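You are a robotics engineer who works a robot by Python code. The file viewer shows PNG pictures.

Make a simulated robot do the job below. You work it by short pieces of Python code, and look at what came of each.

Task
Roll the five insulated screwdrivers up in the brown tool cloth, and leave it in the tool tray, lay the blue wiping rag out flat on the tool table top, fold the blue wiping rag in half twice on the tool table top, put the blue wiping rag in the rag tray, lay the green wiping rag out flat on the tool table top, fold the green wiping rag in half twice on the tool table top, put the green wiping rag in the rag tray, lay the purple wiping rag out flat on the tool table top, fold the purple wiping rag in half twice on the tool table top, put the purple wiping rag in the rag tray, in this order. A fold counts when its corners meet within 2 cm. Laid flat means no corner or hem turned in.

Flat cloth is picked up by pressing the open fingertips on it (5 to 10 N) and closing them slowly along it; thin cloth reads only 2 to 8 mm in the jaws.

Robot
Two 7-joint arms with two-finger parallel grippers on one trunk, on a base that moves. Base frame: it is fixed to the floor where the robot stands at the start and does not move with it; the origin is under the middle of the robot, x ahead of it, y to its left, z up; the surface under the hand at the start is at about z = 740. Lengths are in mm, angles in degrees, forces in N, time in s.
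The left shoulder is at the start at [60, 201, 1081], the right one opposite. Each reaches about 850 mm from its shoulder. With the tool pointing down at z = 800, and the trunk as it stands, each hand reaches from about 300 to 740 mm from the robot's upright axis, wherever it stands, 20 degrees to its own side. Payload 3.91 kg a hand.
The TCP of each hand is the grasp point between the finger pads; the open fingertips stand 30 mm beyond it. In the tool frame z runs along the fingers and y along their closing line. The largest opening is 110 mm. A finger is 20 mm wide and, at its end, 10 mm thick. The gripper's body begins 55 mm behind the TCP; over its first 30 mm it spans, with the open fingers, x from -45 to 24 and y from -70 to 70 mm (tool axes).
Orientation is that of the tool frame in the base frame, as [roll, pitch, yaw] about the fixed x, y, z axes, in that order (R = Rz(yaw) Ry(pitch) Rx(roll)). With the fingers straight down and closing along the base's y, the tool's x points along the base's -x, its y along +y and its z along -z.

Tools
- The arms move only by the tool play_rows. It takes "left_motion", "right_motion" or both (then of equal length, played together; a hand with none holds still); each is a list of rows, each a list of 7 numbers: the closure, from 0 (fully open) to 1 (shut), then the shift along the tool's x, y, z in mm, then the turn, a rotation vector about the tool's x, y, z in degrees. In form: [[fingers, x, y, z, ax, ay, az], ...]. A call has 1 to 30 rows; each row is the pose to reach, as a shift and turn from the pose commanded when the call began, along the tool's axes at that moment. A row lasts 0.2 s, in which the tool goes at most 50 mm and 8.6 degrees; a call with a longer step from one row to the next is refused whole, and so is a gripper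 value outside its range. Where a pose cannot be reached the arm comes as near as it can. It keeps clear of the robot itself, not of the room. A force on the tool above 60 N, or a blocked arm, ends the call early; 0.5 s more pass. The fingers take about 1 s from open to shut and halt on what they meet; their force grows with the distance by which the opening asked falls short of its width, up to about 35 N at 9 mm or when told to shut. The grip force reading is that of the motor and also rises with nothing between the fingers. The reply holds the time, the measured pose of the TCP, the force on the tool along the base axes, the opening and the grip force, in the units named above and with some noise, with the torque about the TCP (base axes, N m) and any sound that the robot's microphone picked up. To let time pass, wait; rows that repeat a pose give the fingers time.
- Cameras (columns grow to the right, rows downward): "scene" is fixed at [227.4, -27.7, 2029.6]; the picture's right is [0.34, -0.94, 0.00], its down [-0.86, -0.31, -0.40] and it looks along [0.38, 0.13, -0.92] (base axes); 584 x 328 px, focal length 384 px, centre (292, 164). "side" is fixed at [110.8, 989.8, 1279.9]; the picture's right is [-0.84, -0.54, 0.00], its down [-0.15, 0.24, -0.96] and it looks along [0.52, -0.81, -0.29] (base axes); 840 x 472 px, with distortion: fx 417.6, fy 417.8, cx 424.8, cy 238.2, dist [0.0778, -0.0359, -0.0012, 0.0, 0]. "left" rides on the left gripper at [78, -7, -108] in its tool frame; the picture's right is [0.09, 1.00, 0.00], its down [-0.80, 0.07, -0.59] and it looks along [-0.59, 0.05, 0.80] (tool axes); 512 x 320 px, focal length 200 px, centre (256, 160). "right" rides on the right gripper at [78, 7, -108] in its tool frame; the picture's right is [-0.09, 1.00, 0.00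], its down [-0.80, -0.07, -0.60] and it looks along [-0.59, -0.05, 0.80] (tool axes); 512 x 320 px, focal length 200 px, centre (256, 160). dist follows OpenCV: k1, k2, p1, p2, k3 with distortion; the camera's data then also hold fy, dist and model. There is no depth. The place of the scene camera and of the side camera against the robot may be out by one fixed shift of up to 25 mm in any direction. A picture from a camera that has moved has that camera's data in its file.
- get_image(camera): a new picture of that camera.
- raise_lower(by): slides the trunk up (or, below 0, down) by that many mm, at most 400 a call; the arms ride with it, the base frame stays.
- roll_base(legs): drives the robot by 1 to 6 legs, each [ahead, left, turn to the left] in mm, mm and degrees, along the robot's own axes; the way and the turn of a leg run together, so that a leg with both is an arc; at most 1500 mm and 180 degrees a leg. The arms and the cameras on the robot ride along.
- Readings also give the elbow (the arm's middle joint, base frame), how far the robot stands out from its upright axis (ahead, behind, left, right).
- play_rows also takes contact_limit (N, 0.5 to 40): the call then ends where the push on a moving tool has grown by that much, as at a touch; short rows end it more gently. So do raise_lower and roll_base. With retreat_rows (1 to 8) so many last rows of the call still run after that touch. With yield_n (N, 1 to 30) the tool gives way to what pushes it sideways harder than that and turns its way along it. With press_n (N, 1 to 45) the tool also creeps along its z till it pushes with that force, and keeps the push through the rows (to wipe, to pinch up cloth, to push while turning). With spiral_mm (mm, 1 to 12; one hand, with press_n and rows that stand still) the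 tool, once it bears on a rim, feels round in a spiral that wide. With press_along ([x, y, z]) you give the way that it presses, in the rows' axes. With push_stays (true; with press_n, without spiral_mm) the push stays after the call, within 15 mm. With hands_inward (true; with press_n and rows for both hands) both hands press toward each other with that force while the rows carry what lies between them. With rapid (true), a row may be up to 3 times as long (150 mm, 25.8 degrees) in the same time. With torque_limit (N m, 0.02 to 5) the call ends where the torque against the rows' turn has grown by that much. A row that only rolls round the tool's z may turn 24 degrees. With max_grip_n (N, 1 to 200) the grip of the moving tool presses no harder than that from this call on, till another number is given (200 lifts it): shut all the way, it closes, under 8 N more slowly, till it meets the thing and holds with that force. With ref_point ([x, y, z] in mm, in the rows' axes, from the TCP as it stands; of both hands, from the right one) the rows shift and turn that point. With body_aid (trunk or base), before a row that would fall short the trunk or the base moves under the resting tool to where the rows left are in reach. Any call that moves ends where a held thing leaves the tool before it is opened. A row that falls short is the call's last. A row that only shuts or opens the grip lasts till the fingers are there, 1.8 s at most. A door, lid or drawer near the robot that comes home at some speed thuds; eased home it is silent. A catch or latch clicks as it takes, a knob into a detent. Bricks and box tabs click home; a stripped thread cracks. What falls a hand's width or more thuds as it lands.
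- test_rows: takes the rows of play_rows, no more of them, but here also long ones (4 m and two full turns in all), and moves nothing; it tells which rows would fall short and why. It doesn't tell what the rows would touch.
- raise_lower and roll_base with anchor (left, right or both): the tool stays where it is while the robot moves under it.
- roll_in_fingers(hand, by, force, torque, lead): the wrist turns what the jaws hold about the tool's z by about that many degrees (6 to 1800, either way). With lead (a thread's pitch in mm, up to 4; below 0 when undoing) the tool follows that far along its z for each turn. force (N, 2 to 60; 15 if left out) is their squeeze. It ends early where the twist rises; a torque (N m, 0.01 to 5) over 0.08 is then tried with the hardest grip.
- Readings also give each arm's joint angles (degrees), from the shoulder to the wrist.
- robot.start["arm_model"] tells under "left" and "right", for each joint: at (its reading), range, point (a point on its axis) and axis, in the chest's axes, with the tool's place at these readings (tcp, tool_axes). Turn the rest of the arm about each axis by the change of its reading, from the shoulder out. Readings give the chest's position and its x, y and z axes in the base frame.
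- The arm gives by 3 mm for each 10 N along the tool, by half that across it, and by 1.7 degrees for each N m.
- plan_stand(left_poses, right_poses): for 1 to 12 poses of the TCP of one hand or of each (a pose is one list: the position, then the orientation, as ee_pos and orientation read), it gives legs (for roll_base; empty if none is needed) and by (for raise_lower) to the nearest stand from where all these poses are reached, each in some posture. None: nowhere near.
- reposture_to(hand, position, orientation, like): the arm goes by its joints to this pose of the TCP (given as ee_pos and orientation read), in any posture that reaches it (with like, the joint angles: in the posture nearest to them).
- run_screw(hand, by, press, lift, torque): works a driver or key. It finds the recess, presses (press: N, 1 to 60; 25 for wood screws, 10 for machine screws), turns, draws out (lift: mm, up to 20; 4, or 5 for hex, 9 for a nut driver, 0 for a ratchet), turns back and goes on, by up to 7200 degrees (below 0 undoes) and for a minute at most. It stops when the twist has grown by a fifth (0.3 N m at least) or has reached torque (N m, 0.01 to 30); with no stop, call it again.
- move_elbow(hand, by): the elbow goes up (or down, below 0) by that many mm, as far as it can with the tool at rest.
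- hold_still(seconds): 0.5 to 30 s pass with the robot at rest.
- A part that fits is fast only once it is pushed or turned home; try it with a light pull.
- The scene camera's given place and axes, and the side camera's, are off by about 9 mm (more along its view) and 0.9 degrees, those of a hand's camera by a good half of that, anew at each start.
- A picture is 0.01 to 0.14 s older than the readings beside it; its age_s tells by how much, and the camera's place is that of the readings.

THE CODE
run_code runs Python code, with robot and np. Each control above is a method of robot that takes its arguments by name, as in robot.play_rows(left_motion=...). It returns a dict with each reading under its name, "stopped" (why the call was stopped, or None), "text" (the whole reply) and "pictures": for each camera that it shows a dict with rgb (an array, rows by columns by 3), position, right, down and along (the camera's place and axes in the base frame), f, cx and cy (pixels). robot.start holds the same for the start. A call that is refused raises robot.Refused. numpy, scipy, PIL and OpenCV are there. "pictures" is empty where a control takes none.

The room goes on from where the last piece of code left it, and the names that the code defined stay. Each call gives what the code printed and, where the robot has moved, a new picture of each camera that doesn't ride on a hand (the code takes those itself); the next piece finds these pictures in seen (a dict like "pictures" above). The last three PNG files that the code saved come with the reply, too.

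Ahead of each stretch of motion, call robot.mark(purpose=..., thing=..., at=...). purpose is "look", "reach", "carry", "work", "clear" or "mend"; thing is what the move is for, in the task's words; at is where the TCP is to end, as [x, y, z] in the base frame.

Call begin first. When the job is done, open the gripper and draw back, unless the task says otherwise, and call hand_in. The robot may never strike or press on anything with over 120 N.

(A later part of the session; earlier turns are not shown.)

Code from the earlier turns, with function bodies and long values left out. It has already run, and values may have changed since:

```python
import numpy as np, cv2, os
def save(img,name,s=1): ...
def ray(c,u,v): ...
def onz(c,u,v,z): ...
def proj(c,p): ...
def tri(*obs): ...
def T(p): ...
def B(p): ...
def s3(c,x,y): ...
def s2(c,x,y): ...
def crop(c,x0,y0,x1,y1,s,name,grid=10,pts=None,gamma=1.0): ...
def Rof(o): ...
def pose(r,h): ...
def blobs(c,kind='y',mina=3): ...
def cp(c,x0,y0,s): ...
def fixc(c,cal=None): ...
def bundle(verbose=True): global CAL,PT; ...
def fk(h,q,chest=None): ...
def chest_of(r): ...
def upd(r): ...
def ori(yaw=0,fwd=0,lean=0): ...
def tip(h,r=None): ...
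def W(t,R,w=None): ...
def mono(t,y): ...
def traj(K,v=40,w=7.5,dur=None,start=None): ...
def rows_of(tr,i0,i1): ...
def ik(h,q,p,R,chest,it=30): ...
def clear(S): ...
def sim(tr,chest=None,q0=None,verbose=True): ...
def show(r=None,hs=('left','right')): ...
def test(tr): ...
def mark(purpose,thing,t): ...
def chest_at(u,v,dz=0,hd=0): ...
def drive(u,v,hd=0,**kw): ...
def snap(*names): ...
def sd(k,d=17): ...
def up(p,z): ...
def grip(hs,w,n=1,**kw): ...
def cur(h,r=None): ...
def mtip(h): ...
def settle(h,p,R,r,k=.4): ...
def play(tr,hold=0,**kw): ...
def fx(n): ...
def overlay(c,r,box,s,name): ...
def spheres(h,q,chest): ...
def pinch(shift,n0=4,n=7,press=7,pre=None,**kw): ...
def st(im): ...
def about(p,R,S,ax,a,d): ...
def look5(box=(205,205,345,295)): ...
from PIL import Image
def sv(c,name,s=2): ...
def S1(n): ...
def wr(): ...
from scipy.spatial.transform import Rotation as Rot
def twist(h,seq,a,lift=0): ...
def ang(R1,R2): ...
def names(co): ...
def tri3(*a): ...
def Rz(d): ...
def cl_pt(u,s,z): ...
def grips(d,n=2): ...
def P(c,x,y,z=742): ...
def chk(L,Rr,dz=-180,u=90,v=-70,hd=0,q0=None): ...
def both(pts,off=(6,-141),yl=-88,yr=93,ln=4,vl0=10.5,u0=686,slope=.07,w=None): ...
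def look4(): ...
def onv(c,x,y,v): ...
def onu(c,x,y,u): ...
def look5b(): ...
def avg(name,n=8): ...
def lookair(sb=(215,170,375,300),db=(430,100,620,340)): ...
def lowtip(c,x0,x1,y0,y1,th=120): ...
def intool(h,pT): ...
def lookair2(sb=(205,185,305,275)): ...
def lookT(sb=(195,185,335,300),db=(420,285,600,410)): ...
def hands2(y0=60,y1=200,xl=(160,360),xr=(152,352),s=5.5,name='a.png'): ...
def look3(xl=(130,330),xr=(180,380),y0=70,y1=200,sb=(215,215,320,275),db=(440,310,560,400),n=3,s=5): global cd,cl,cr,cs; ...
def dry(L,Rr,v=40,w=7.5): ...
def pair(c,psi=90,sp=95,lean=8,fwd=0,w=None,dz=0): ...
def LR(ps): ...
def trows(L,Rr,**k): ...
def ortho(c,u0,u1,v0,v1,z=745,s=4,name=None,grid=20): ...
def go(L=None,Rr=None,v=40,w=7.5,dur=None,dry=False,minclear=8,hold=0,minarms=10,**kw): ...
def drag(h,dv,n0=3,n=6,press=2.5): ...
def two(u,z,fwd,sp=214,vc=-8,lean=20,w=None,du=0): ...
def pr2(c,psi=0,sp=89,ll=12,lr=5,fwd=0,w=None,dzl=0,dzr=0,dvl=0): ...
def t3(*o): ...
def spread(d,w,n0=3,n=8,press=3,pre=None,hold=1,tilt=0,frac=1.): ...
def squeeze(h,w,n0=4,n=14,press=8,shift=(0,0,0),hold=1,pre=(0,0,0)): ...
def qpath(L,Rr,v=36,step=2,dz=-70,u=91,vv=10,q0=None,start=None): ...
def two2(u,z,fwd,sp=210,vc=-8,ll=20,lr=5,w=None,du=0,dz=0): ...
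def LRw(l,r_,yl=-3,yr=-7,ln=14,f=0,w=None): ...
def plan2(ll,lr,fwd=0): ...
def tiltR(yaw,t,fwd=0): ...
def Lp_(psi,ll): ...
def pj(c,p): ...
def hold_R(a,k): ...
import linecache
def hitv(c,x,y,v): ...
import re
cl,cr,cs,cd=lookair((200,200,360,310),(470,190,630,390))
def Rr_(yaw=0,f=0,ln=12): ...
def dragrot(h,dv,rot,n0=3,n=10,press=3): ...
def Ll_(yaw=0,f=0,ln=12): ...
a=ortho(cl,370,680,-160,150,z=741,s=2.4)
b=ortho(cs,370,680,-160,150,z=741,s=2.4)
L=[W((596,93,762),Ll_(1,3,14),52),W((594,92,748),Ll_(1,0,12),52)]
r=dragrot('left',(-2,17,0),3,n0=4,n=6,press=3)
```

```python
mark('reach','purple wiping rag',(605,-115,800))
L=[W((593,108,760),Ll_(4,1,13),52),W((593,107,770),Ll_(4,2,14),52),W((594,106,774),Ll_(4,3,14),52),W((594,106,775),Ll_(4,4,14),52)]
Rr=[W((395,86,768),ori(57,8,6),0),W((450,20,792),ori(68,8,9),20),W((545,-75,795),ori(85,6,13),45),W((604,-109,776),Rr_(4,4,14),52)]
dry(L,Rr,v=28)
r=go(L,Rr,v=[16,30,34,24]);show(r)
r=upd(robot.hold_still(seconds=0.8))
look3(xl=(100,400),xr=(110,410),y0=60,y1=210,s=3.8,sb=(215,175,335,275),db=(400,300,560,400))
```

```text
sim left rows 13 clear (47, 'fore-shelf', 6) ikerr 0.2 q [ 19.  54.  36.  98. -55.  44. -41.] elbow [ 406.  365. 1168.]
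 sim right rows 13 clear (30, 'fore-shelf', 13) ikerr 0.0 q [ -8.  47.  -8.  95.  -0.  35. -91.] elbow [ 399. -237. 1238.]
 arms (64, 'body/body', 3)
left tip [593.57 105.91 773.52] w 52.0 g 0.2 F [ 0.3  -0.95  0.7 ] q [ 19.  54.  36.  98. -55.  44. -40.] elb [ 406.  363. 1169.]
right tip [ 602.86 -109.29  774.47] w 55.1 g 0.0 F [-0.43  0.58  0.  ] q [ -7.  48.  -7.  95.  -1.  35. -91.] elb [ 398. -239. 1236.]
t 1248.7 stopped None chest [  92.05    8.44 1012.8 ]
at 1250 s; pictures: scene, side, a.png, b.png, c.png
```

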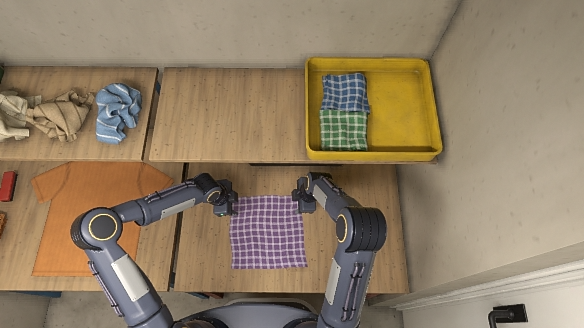

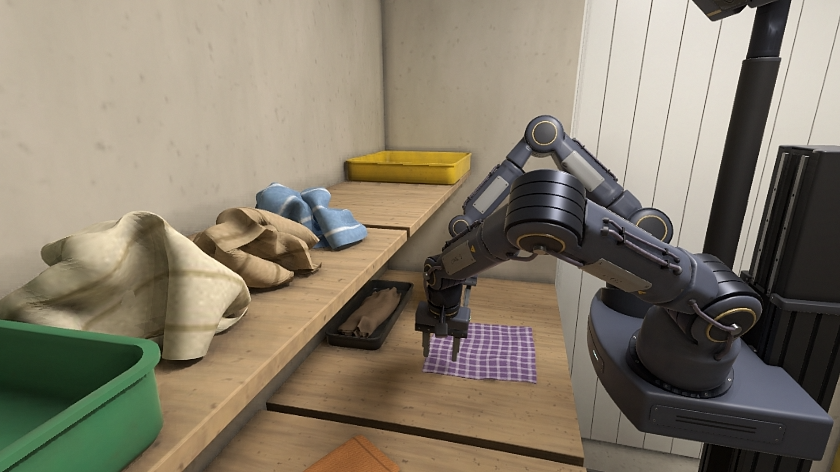

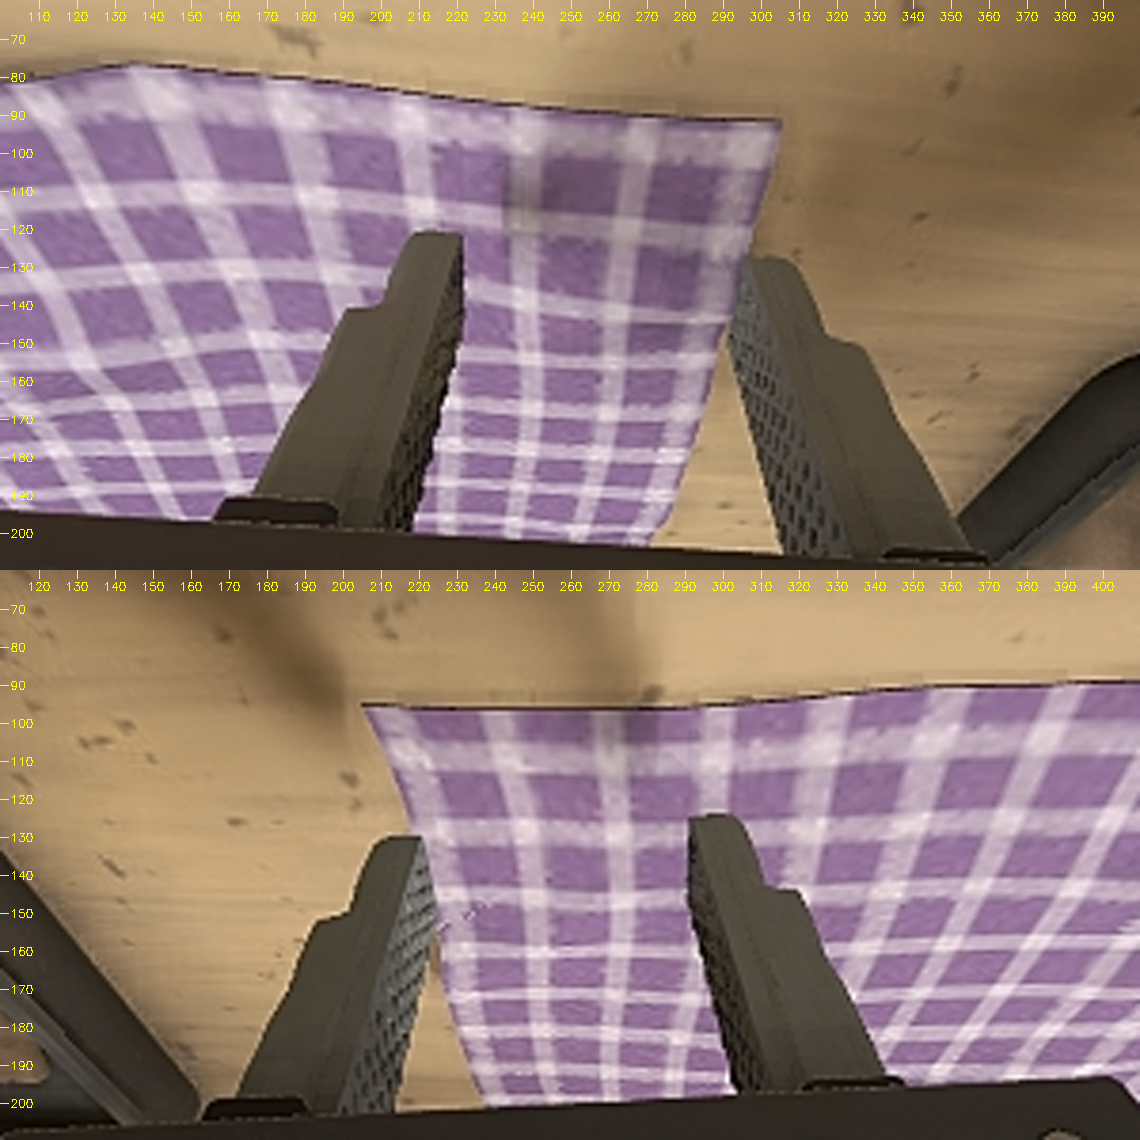

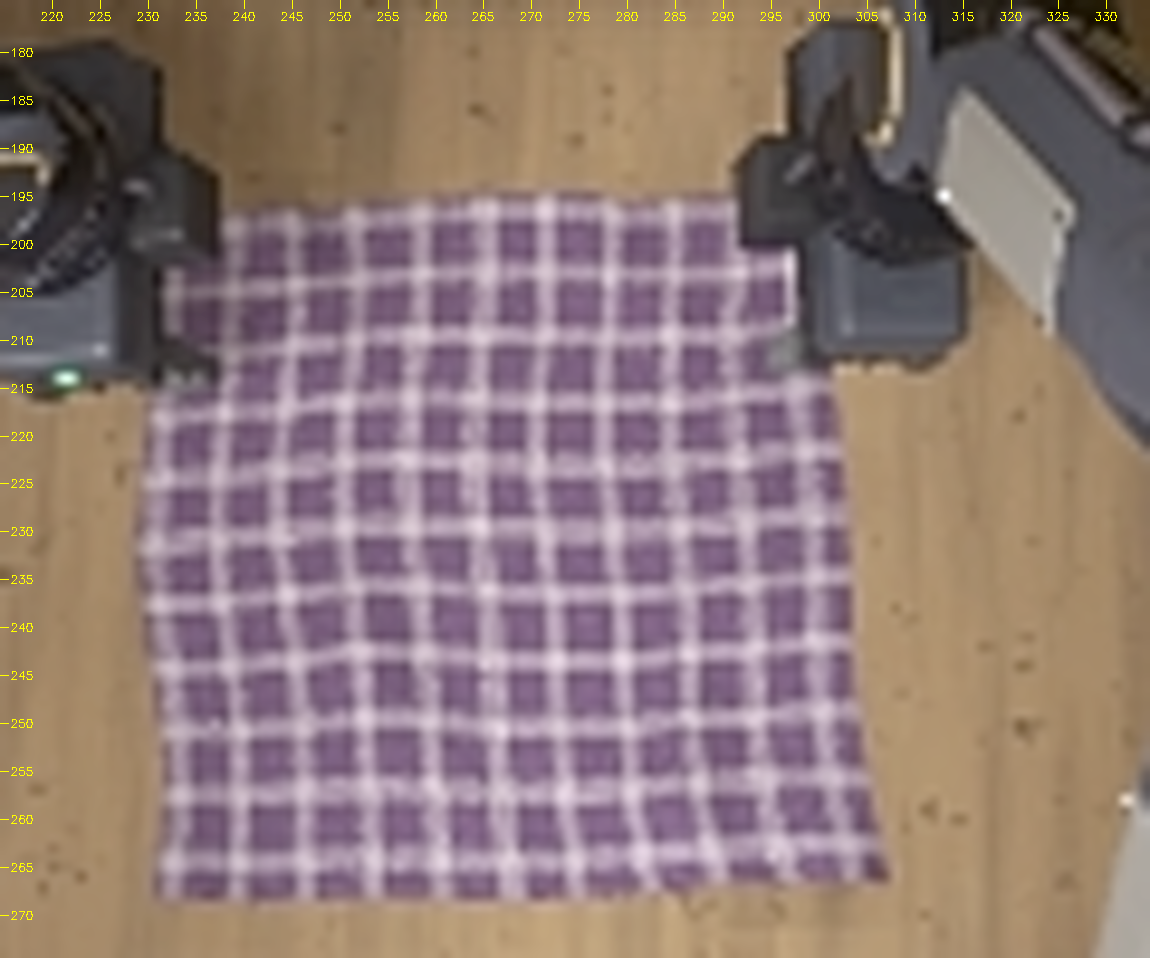

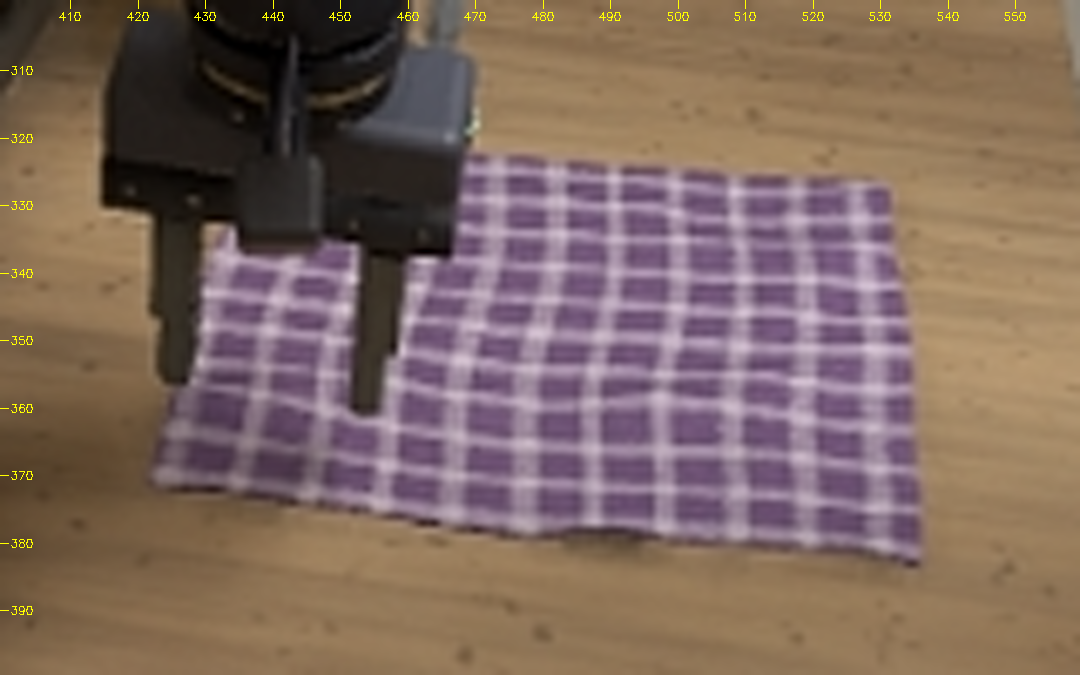

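```python
print('FL',P(cl,305.5,91.5,742),P(cd,422,371.5,742),'FR',P(cr,204.5,95,742))
print('NL',P(cs,230.7,268.5,741),P(cd,536,383,742),'NR',P(cs,307.3,266.5,741),P(cd,531.5,326.5,741))
ks=sorted([k for k in linecache.cache if k.startswith('code')],key=lambda s:int(re.sub(r'\D','',s) or 0))
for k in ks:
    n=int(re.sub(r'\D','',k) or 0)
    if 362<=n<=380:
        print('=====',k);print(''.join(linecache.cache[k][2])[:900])
```

```text
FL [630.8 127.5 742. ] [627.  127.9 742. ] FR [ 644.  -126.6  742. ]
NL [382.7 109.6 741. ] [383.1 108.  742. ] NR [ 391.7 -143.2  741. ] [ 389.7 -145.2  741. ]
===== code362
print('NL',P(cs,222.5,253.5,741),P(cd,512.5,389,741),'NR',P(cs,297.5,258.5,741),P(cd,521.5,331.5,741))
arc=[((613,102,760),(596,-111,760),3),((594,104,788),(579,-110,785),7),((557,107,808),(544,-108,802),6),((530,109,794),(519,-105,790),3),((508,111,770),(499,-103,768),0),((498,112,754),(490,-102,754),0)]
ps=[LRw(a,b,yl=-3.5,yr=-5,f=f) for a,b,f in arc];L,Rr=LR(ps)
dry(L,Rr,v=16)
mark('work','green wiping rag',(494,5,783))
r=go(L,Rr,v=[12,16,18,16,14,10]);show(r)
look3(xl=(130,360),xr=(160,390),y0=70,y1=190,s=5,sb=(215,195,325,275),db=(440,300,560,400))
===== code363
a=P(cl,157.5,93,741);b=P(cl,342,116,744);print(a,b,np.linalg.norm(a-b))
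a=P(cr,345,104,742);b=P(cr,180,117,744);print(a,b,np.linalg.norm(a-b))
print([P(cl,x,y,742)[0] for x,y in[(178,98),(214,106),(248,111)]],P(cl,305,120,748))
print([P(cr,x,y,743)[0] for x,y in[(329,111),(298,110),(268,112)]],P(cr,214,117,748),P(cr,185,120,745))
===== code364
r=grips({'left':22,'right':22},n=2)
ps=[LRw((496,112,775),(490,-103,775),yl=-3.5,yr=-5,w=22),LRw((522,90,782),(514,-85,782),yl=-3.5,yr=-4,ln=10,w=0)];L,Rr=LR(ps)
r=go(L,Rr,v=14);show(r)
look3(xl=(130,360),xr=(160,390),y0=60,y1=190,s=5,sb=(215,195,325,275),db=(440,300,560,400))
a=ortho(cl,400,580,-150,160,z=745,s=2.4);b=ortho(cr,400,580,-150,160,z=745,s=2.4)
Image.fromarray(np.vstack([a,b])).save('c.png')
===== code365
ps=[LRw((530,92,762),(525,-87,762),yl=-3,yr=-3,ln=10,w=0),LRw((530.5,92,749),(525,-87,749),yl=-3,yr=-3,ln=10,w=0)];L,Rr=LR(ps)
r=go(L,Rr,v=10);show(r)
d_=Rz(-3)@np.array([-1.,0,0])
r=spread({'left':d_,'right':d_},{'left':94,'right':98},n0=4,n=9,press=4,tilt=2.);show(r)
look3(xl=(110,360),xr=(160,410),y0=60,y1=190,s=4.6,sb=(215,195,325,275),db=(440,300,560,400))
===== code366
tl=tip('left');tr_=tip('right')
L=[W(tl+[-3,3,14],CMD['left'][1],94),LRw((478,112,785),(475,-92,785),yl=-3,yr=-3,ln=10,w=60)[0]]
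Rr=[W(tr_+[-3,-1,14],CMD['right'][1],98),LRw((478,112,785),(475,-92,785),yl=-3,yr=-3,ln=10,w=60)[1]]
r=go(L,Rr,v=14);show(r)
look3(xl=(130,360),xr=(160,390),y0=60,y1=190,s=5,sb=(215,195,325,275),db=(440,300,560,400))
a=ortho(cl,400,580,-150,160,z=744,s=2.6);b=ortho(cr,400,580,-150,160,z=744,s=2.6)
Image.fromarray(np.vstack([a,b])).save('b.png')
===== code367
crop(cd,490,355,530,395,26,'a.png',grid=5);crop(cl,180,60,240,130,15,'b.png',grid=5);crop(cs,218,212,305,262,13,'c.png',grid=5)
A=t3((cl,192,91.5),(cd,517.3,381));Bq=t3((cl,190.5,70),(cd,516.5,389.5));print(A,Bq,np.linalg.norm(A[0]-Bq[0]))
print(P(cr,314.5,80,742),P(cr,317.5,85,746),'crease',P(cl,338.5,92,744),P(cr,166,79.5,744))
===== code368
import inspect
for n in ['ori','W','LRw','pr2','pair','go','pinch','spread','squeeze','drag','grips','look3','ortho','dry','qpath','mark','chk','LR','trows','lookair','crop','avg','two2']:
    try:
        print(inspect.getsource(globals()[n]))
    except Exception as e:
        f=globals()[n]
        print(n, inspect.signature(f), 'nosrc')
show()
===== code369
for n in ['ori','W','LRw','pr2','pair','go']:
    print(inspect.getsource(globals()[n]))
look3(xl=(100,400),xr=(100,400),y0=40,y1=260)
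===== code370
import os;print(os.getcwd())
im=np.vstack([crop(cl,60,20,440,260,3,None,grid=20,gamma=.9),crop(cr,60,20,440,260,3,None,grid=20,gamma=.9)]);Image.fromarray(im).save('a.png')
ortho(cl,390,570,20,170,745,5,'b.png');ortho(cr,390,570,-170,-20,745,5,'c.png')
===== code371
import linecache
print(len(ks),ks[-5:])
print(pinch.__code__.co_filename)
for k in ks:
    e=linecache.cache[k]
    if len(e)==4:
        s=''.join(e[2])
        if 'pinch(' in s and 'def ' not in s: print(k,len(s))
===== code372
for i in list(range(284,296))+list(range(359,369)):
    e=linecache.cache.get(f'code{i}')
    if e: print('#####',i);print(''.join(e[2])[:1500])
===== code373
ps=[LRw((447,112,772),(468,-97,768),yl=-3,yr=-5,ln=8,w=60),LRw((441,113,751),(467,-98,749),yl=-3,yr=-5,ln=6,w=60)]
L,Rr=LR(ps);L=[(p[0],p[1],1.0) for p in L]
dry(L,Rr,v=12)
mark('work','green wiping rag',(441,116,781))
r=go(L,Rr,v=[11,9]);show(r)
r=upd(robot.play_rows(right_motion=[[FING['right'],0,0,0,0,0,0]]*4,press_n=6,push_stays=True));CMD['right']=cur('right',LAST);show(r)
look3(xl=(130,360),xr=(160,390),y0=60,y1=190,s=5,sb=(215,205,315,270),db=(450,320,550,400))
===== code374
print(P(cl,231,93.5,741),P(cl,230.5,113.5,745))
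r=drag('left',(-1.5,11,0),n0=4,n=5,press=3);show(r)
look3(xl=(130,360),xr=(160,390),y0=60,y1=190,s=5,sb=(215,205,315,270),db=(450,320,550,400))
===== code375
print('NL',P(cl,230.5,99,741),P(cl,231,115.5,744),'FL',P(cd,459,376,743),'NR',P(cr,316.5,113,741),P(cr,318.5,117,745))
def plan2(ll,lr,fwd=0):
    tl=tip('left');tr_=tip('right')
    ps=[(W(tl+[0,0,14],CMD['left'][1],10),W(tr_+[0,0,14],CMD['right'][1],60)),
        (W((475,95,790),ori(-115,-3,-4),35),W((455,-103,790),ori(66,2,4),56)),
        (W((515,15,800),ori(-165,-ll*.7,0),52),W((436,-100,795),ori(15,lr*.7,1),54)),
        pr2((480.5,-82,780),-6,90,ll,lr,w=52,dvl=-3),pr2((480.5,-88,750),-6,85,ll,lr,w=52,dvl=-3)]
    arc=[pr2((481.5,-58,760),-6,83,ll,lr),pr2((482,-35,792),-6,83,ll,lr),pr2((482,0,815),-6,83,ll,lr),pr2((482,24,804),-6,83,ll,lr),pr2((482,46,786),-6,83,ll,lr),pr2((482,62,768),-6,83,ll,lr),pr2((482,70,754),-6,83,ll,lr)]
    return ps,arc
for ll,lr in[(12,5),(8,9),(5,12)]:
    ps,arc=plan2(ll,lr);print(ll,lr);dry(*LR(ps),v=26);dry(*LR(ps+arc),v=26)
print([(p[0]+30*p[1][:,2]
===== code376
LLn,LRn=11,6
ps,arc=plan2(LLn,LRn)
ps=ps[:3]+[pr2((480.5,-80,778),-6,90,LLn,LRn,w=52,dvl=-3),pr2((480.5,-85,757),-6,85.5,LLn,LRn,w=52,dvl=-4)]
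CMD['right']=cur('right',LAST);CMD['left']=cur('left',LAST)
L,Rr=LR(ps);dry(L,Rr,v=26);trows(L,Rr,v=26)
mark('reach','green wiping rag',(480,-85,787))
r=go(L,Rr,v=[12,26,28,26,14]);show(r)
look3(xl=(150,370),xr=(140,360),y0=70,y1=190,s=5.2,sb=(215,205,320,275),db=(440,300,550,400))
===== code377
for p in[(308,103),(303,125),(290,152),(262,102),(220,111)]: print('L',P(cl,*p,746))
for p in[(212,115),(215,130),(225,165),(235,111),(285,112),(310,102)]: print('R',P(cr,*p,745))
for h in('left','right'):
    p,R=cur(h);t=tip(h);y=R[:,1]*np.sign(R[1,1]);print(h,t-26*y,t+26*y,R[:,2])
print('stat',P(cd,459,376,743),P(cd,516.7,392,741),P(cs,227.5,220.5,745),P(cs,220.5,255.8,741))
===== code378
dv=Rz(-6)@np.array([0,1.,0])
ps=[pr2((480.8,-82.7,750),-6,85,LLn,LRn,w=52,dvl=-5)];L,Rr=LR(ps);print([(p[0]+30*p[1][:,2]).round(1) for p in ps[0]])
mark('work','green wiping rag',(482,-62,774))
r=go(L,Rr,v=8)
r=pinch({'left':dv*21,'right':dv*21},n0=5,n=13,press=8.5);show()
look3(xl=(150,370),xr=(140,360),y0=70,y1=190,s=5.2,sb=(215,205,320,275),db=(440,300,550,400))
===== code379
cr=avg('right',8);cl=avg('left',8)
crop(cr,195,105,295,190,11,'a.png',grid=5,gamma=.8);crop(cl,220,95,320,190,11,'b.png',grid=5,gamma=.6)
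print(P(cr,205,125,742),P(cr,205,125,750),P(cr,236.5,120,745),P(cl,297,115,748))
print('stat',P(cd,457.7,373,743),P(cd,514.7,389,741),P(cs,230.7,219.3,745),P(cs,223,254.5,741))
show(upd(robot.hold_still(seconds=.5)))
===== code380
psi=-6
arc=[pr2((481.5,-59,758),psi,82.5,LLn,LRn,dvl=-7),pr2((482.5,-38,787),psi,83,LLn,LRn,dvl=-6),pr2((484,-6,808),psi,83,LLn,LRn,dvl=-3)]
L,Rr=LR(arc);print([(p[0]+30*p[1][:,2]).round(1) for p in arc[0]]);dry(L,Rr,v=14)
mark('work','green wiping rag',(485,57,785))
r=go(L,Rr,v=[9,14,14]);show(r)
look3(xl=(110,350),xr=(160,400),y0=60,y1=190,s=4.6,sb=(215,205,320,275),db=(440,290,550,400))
at 1250 s; pictures: none, as the robot has not moved
```

```python
ps=[LRw((596,106,760),(607,-110,760),yl=4,yr=4,f=2,w=52),LRw((596,106,748),(607,-110,748),yl=4,yr=4,w=52)];L,Rr=LR(ps)
mark('reach','purple wiping rag',(601,-2,777))
r=go(L,Rr,v=[12,10],w=5);show(r)
d_=Rz(4)@np.array([-1.,0,0])
mark('work','purple wiping rag',(581,-3,773))
r=pinch({'left':d_*20,'right':d_*20},n0=5,n=12,press=8);show(r)
look3(xl=(160,360),xr=(160,360),y0=80,y1=190,s=5.5,sb=(215,175,335,275),db=(400,300,560,400))
```

```text
left tip [594.   107.04 746.65] w 52.0 g 0.2 F [-0.67 -0.08  0.3 ] q [ 19.  59.  35.  93. -53.  47. -44.] elb [ 422.  362. 1144.]
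right tip [ 606.43 -108.24  746.33] w 52.0 g 0.0 F [-0.69  0.46 -0.3 ] q [ -6.  53.  -7.  90.  -1.  39. -92.] elb [ 421. -236. 1210.]
t 1250.8 stopped None chest [  92.05    8.44 1012.8 ]
left tip [577.72 101.65 743.78] w 3.0 g 4.0 F [1.73 0.98 7.7 ] q [ 19.  58.  34.  98. -54.  44. -40.] elb [ 421.  361. 1152.]
right tip [ 588.22 -108.22  743.64] w 4.7 g 4.1 F [2.44 0.3  8.2 ] q [ -6.  52.  -7.  94.  -1.  35. -91.] elb [ 416. -240. 1217.]
t 1254.5 stopped None chest [  91.64    8.48 1012.8 ]
at 1255 s; pictures: scene, side, a.png, b.png, c.png
```

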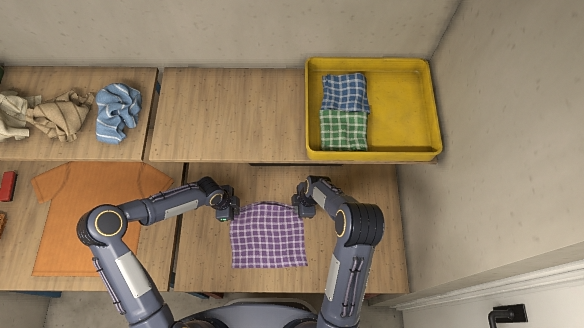

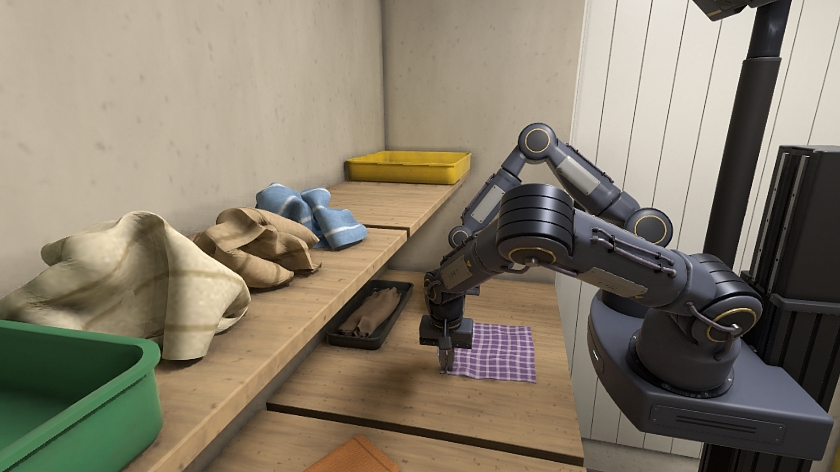

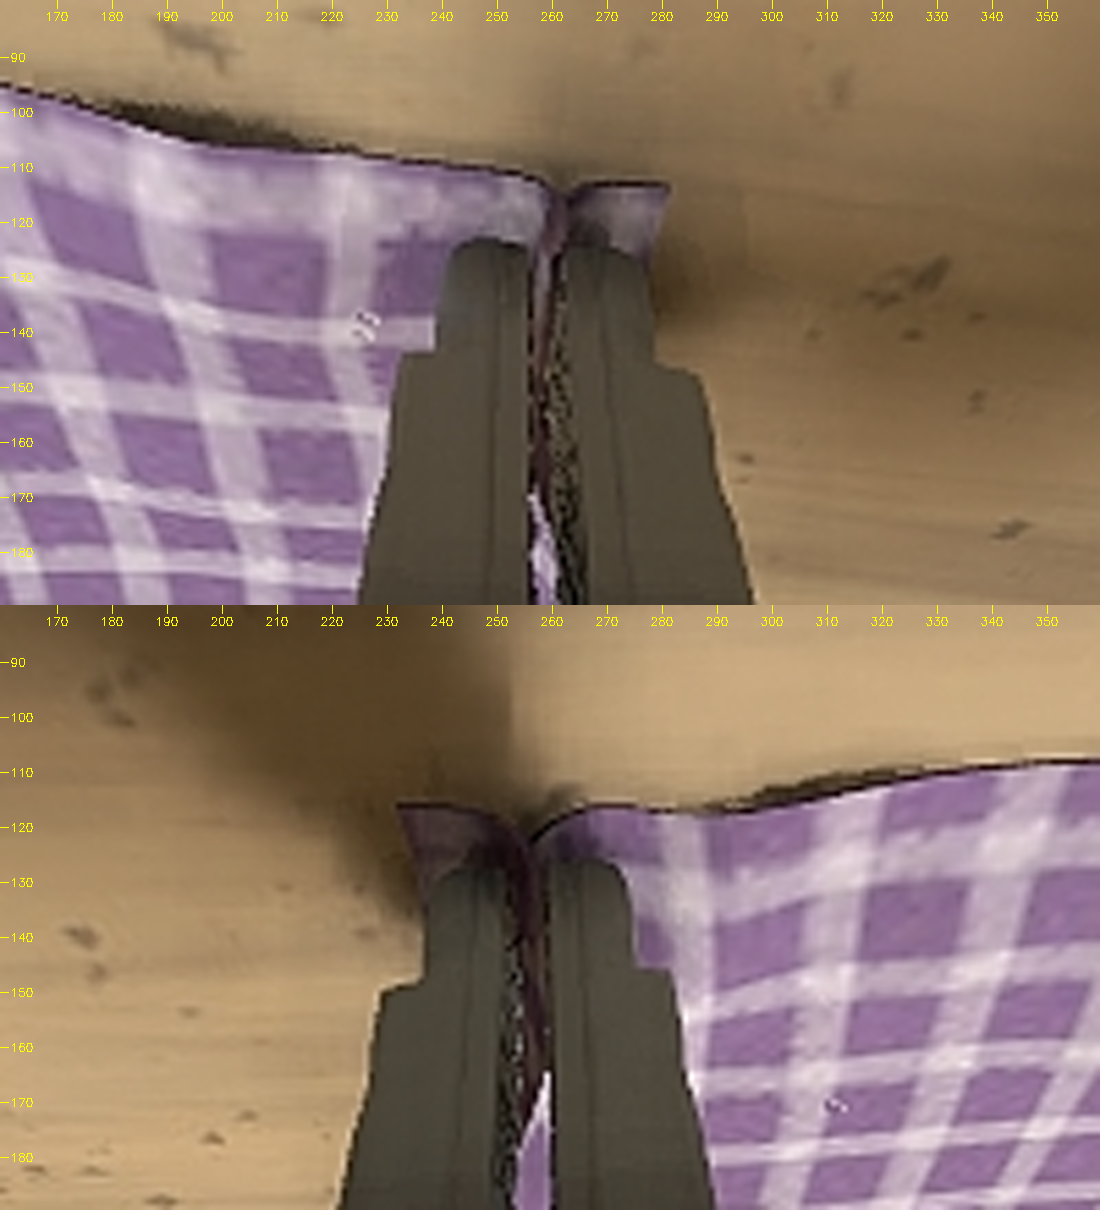

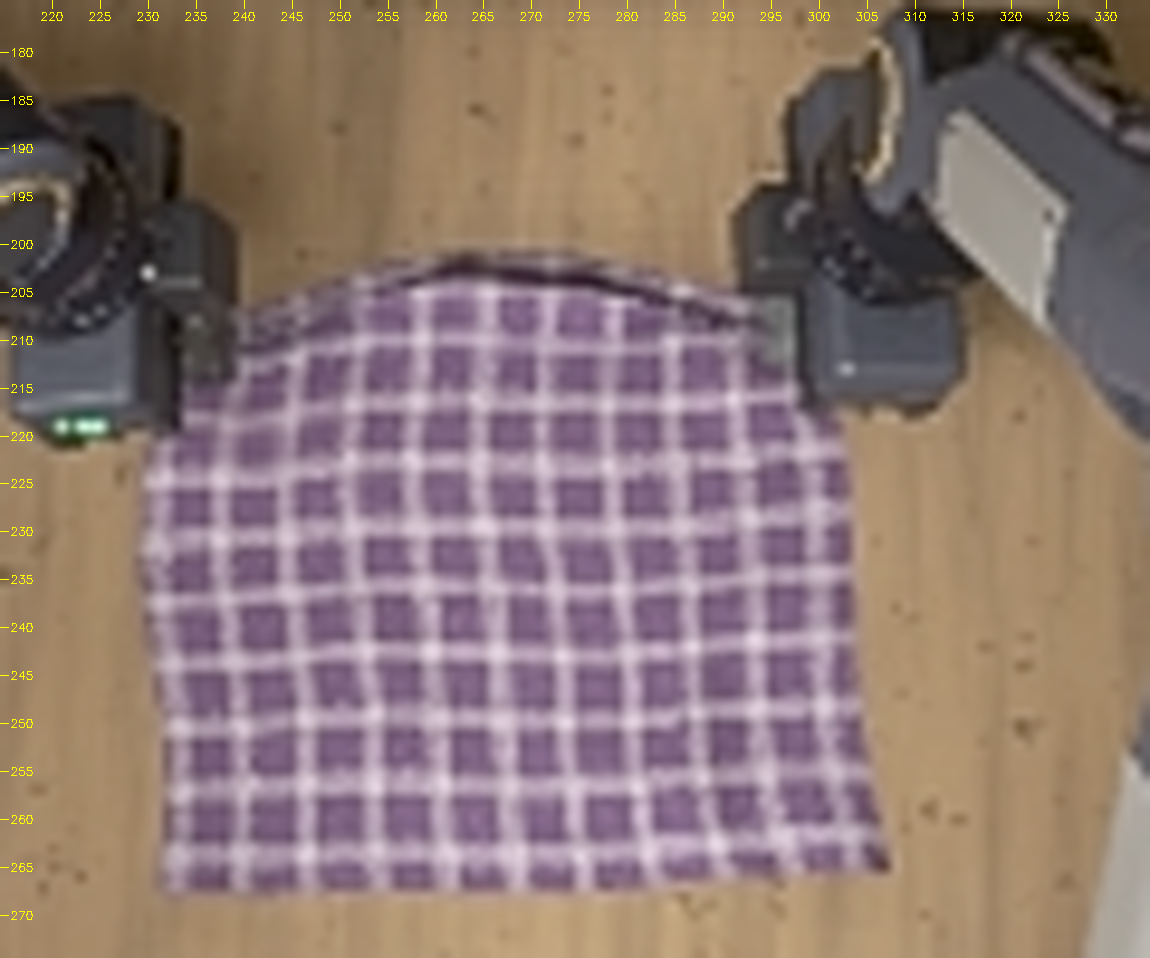

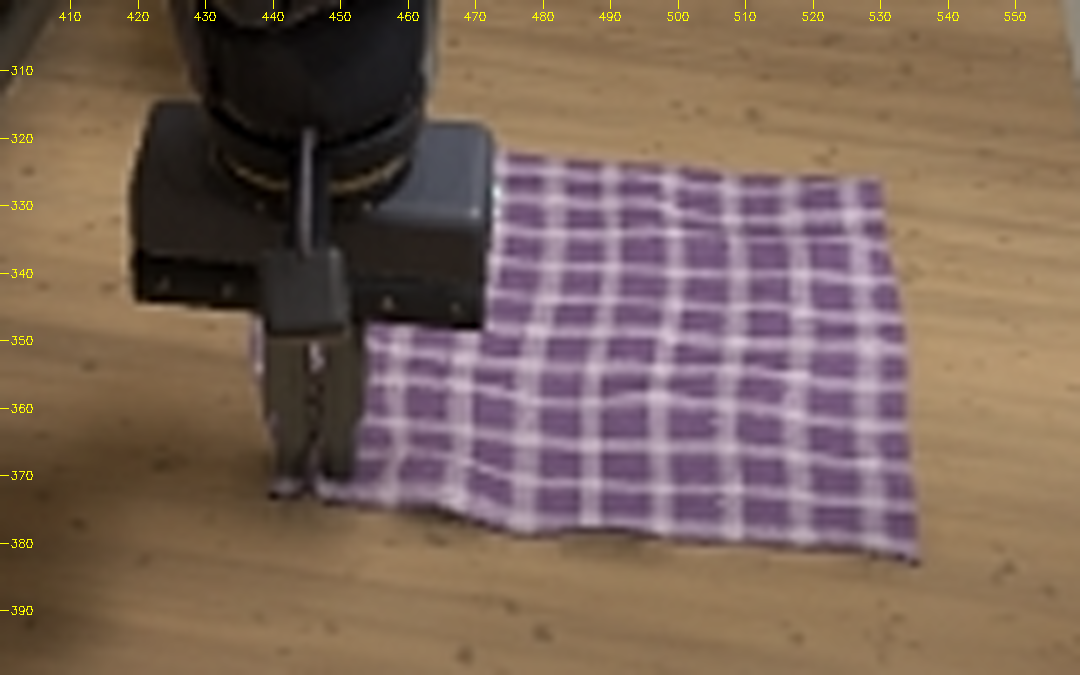

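```python
print('NL',P(cs,231,267.7,741),P(cd,535.5,382.7,742),'NR',P(cs,307.3,265.5,741),P(cd,530,326,741))
arc=[((570,102.5,760),(580,-109.5,760),3),((552,102,788),(561,-111.5,787),7),((515,100.5,809),(523,-114,807),6),((488,99,795),(496,-116,794),3),((466,97,770),(473,-117.5,769),0),((456,96.3,754),(463,-118.4,754),0)]
ps=[LRw(a,b,yl=4,yr=4,f=f) for a,b,f in arc];L,Rr=LR(ps)
dry(L,Rr,v=16)
mark('work','purple wiping rag',(459,-11,783))
r=go(L,Rr,v=[12,16,18,16,14,10]);show(r)
look3(xl=(130,360),xr=(160,390),y0=70,y1=190,s=5,sb=(215,205,325,285),db=(440,300,560,400))
```

```text
NL [385.3 108.8 741. ] [384.1 107.2 742. ] NR [ 394.9 -143.2  741. ] [ 393.6 -147.1  741. ]
 sim left rows 13 clear (64, 'fore-shelf', 0) ikerr 0.2 q [ 16.  46.  29. 123. -64.  30. -21.] elbow [ 382.  353. 1211.]
 sim right rows 13 clear (43, 'fore-shelf', 0) ikerr 0.3 q [ -8.  40.  -8. 122.  -2.  20. -90.] elbow [ 366. -253. 1267.]
 arms (181, 'body/body', 0)
left tip [453.68  98.52 749.5 ] w 2.9 g 3.6 F [-0.26  1.05 -0.2 ] q [ 15.  46.  28. 124. -64.  29. -21.] elb [ 383.  354. 1206.]
right tip [ 460.83 -118.68  749.28] w 2.4 g 34.8 F [-0.07 -0.19  0.4 ] q [ -7.  40.  -8. 122.  -4.  19. -89.] elb [ 368. -255. 1263.]
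t 1257.9 stopped None chest [  91.74    8.45 1012.1 ]
at 1258 s; pictures: scene, side, a.png, b.png, c.png
```

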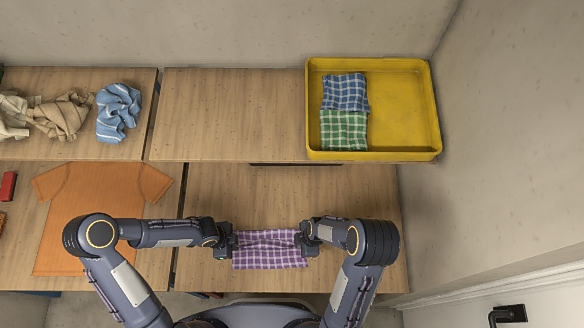

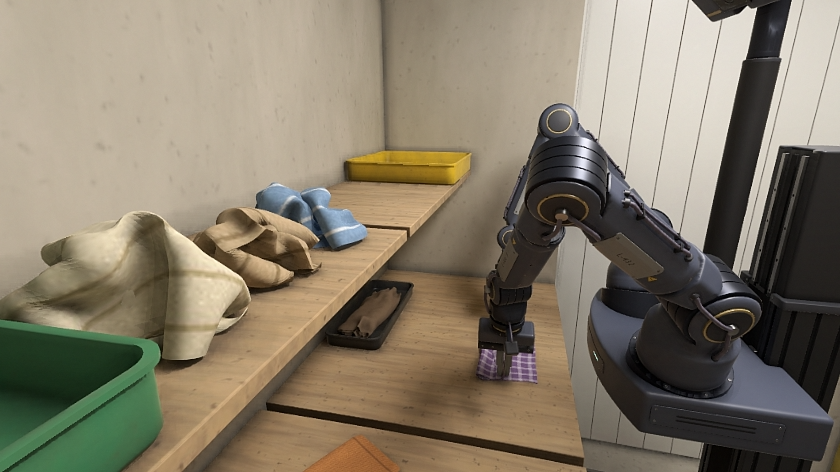

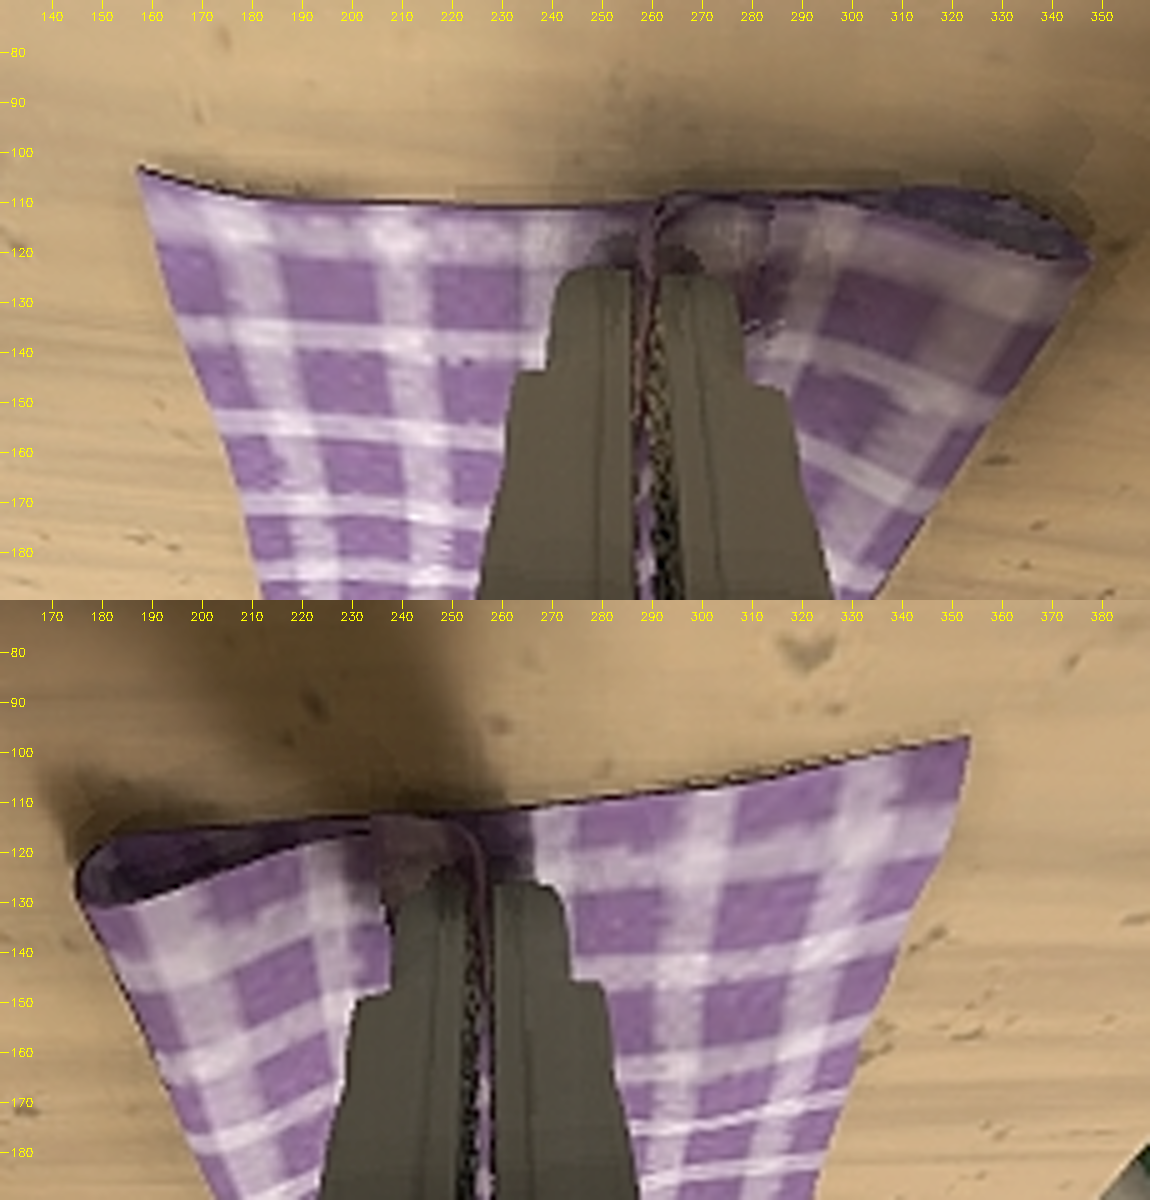

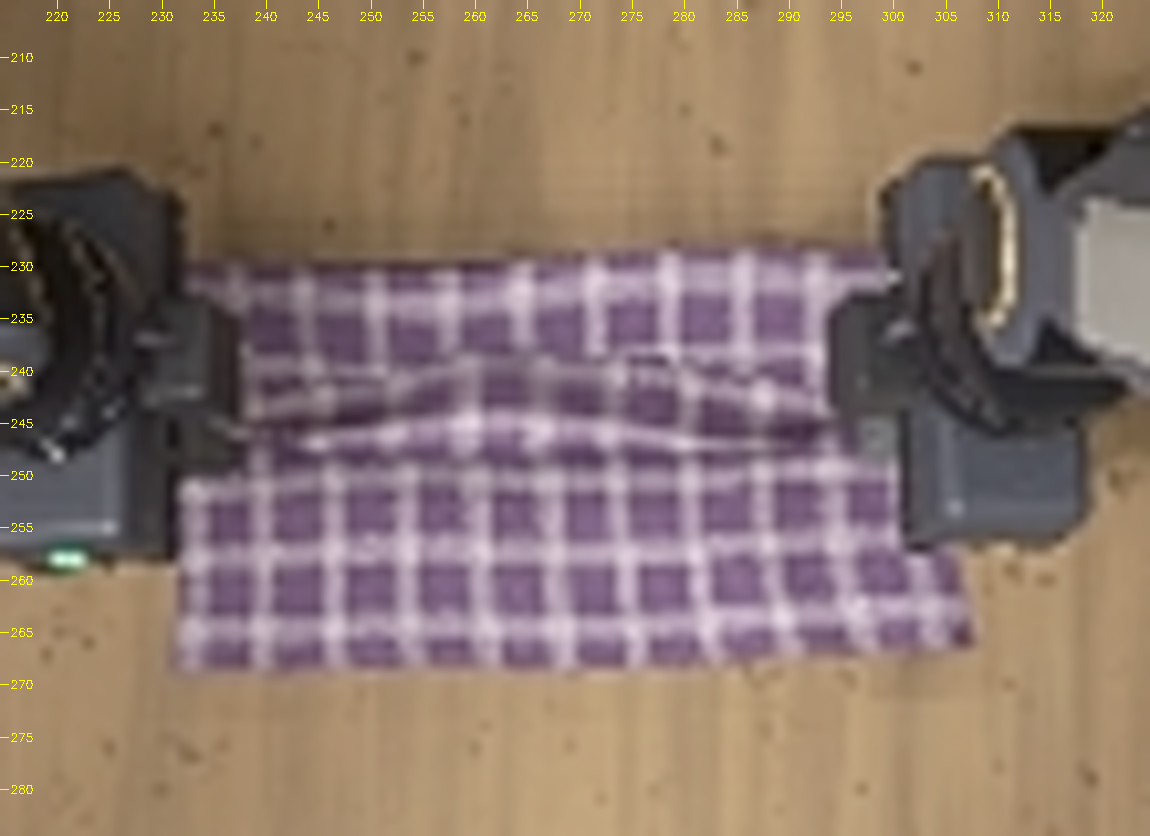

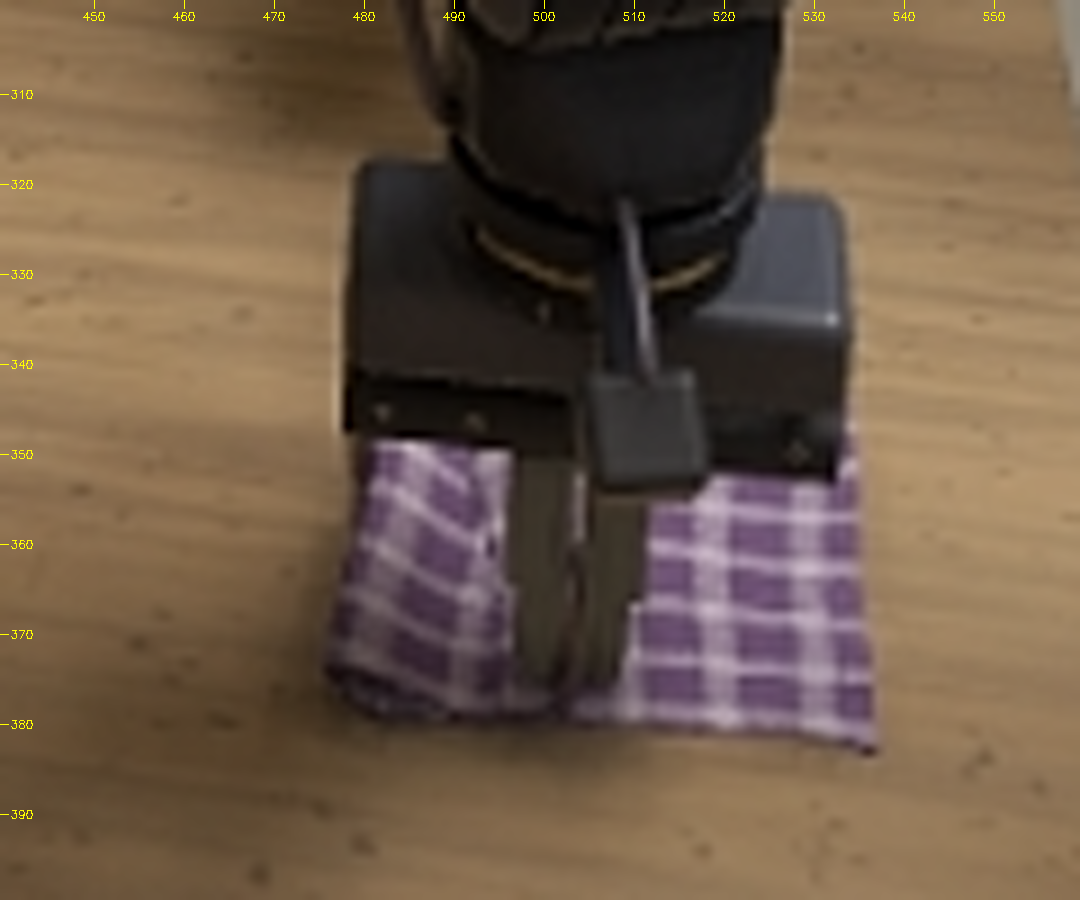

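```python
a=P(cl,157.5,102.5,742);b=P(cl,348,121,745);print(a,b,np.linalg.norm(a-b))
a=P(cr,353.5,97,742);b=P(cr,175,126,746);print(a,b,np.linalg.norm(a-b))
print(P(cl,284,110,748),P(cr,234,113,748))
r=grips({'left':22,'right':22},n=2)
ps=[LRw((454,97,775),(461,-118.5,775),yl=4,yr=4,w=22),LRw((480,82,782),(486,-100,782),yl=3,yr=3,ln=10,w=0)];L,Rr=LR(ps)
r=go(L,Rr,v=14);show(r)
look3(xl=(130,360),xr=(160,390),y0=60,y1=190,s=5,sb=(215,205,325,285),db=(440,300,560,400))
a=ortho(cl,360,540,-160,150,z=745,s=2.8);b=ortho(cr,360,540,-160,150,z=745,s=2.8)
Image.fromarray(np.vstack([a,b])).save('c.png')
```

```text
[383.8 110.9 742. ] [516.  119.1 745. ] 132.48803719581628
[ 392.3 -148.9  742. ] [ 519.7 -129.9  746. ] 128.87109838904925
[468.6 122.9 748. ] [ 474.6 -142.1  748. ]
left tip [478.59  85.17 779.35] w 0.0 g 27.7 F [ 0.43 -0.58  0.2 ] q [ 12.  45.  32. 118. -57.  39. -24.] elb [ 384.  342. 1218.]
right tip [ 484.54 -100.56  780.66] w 0.0 g 26.5 F [ 0.65 -0.55  0.1 ] q [-19.  39. -14. 117.  -3.  27. -82.] elb [ 349. -217. 1286.]
t 1260.5 stopped None chest [  91.74    8.45 1011.9 ]
at 1261 s; pictures: scene, side, a.png, b.png, c.png
```

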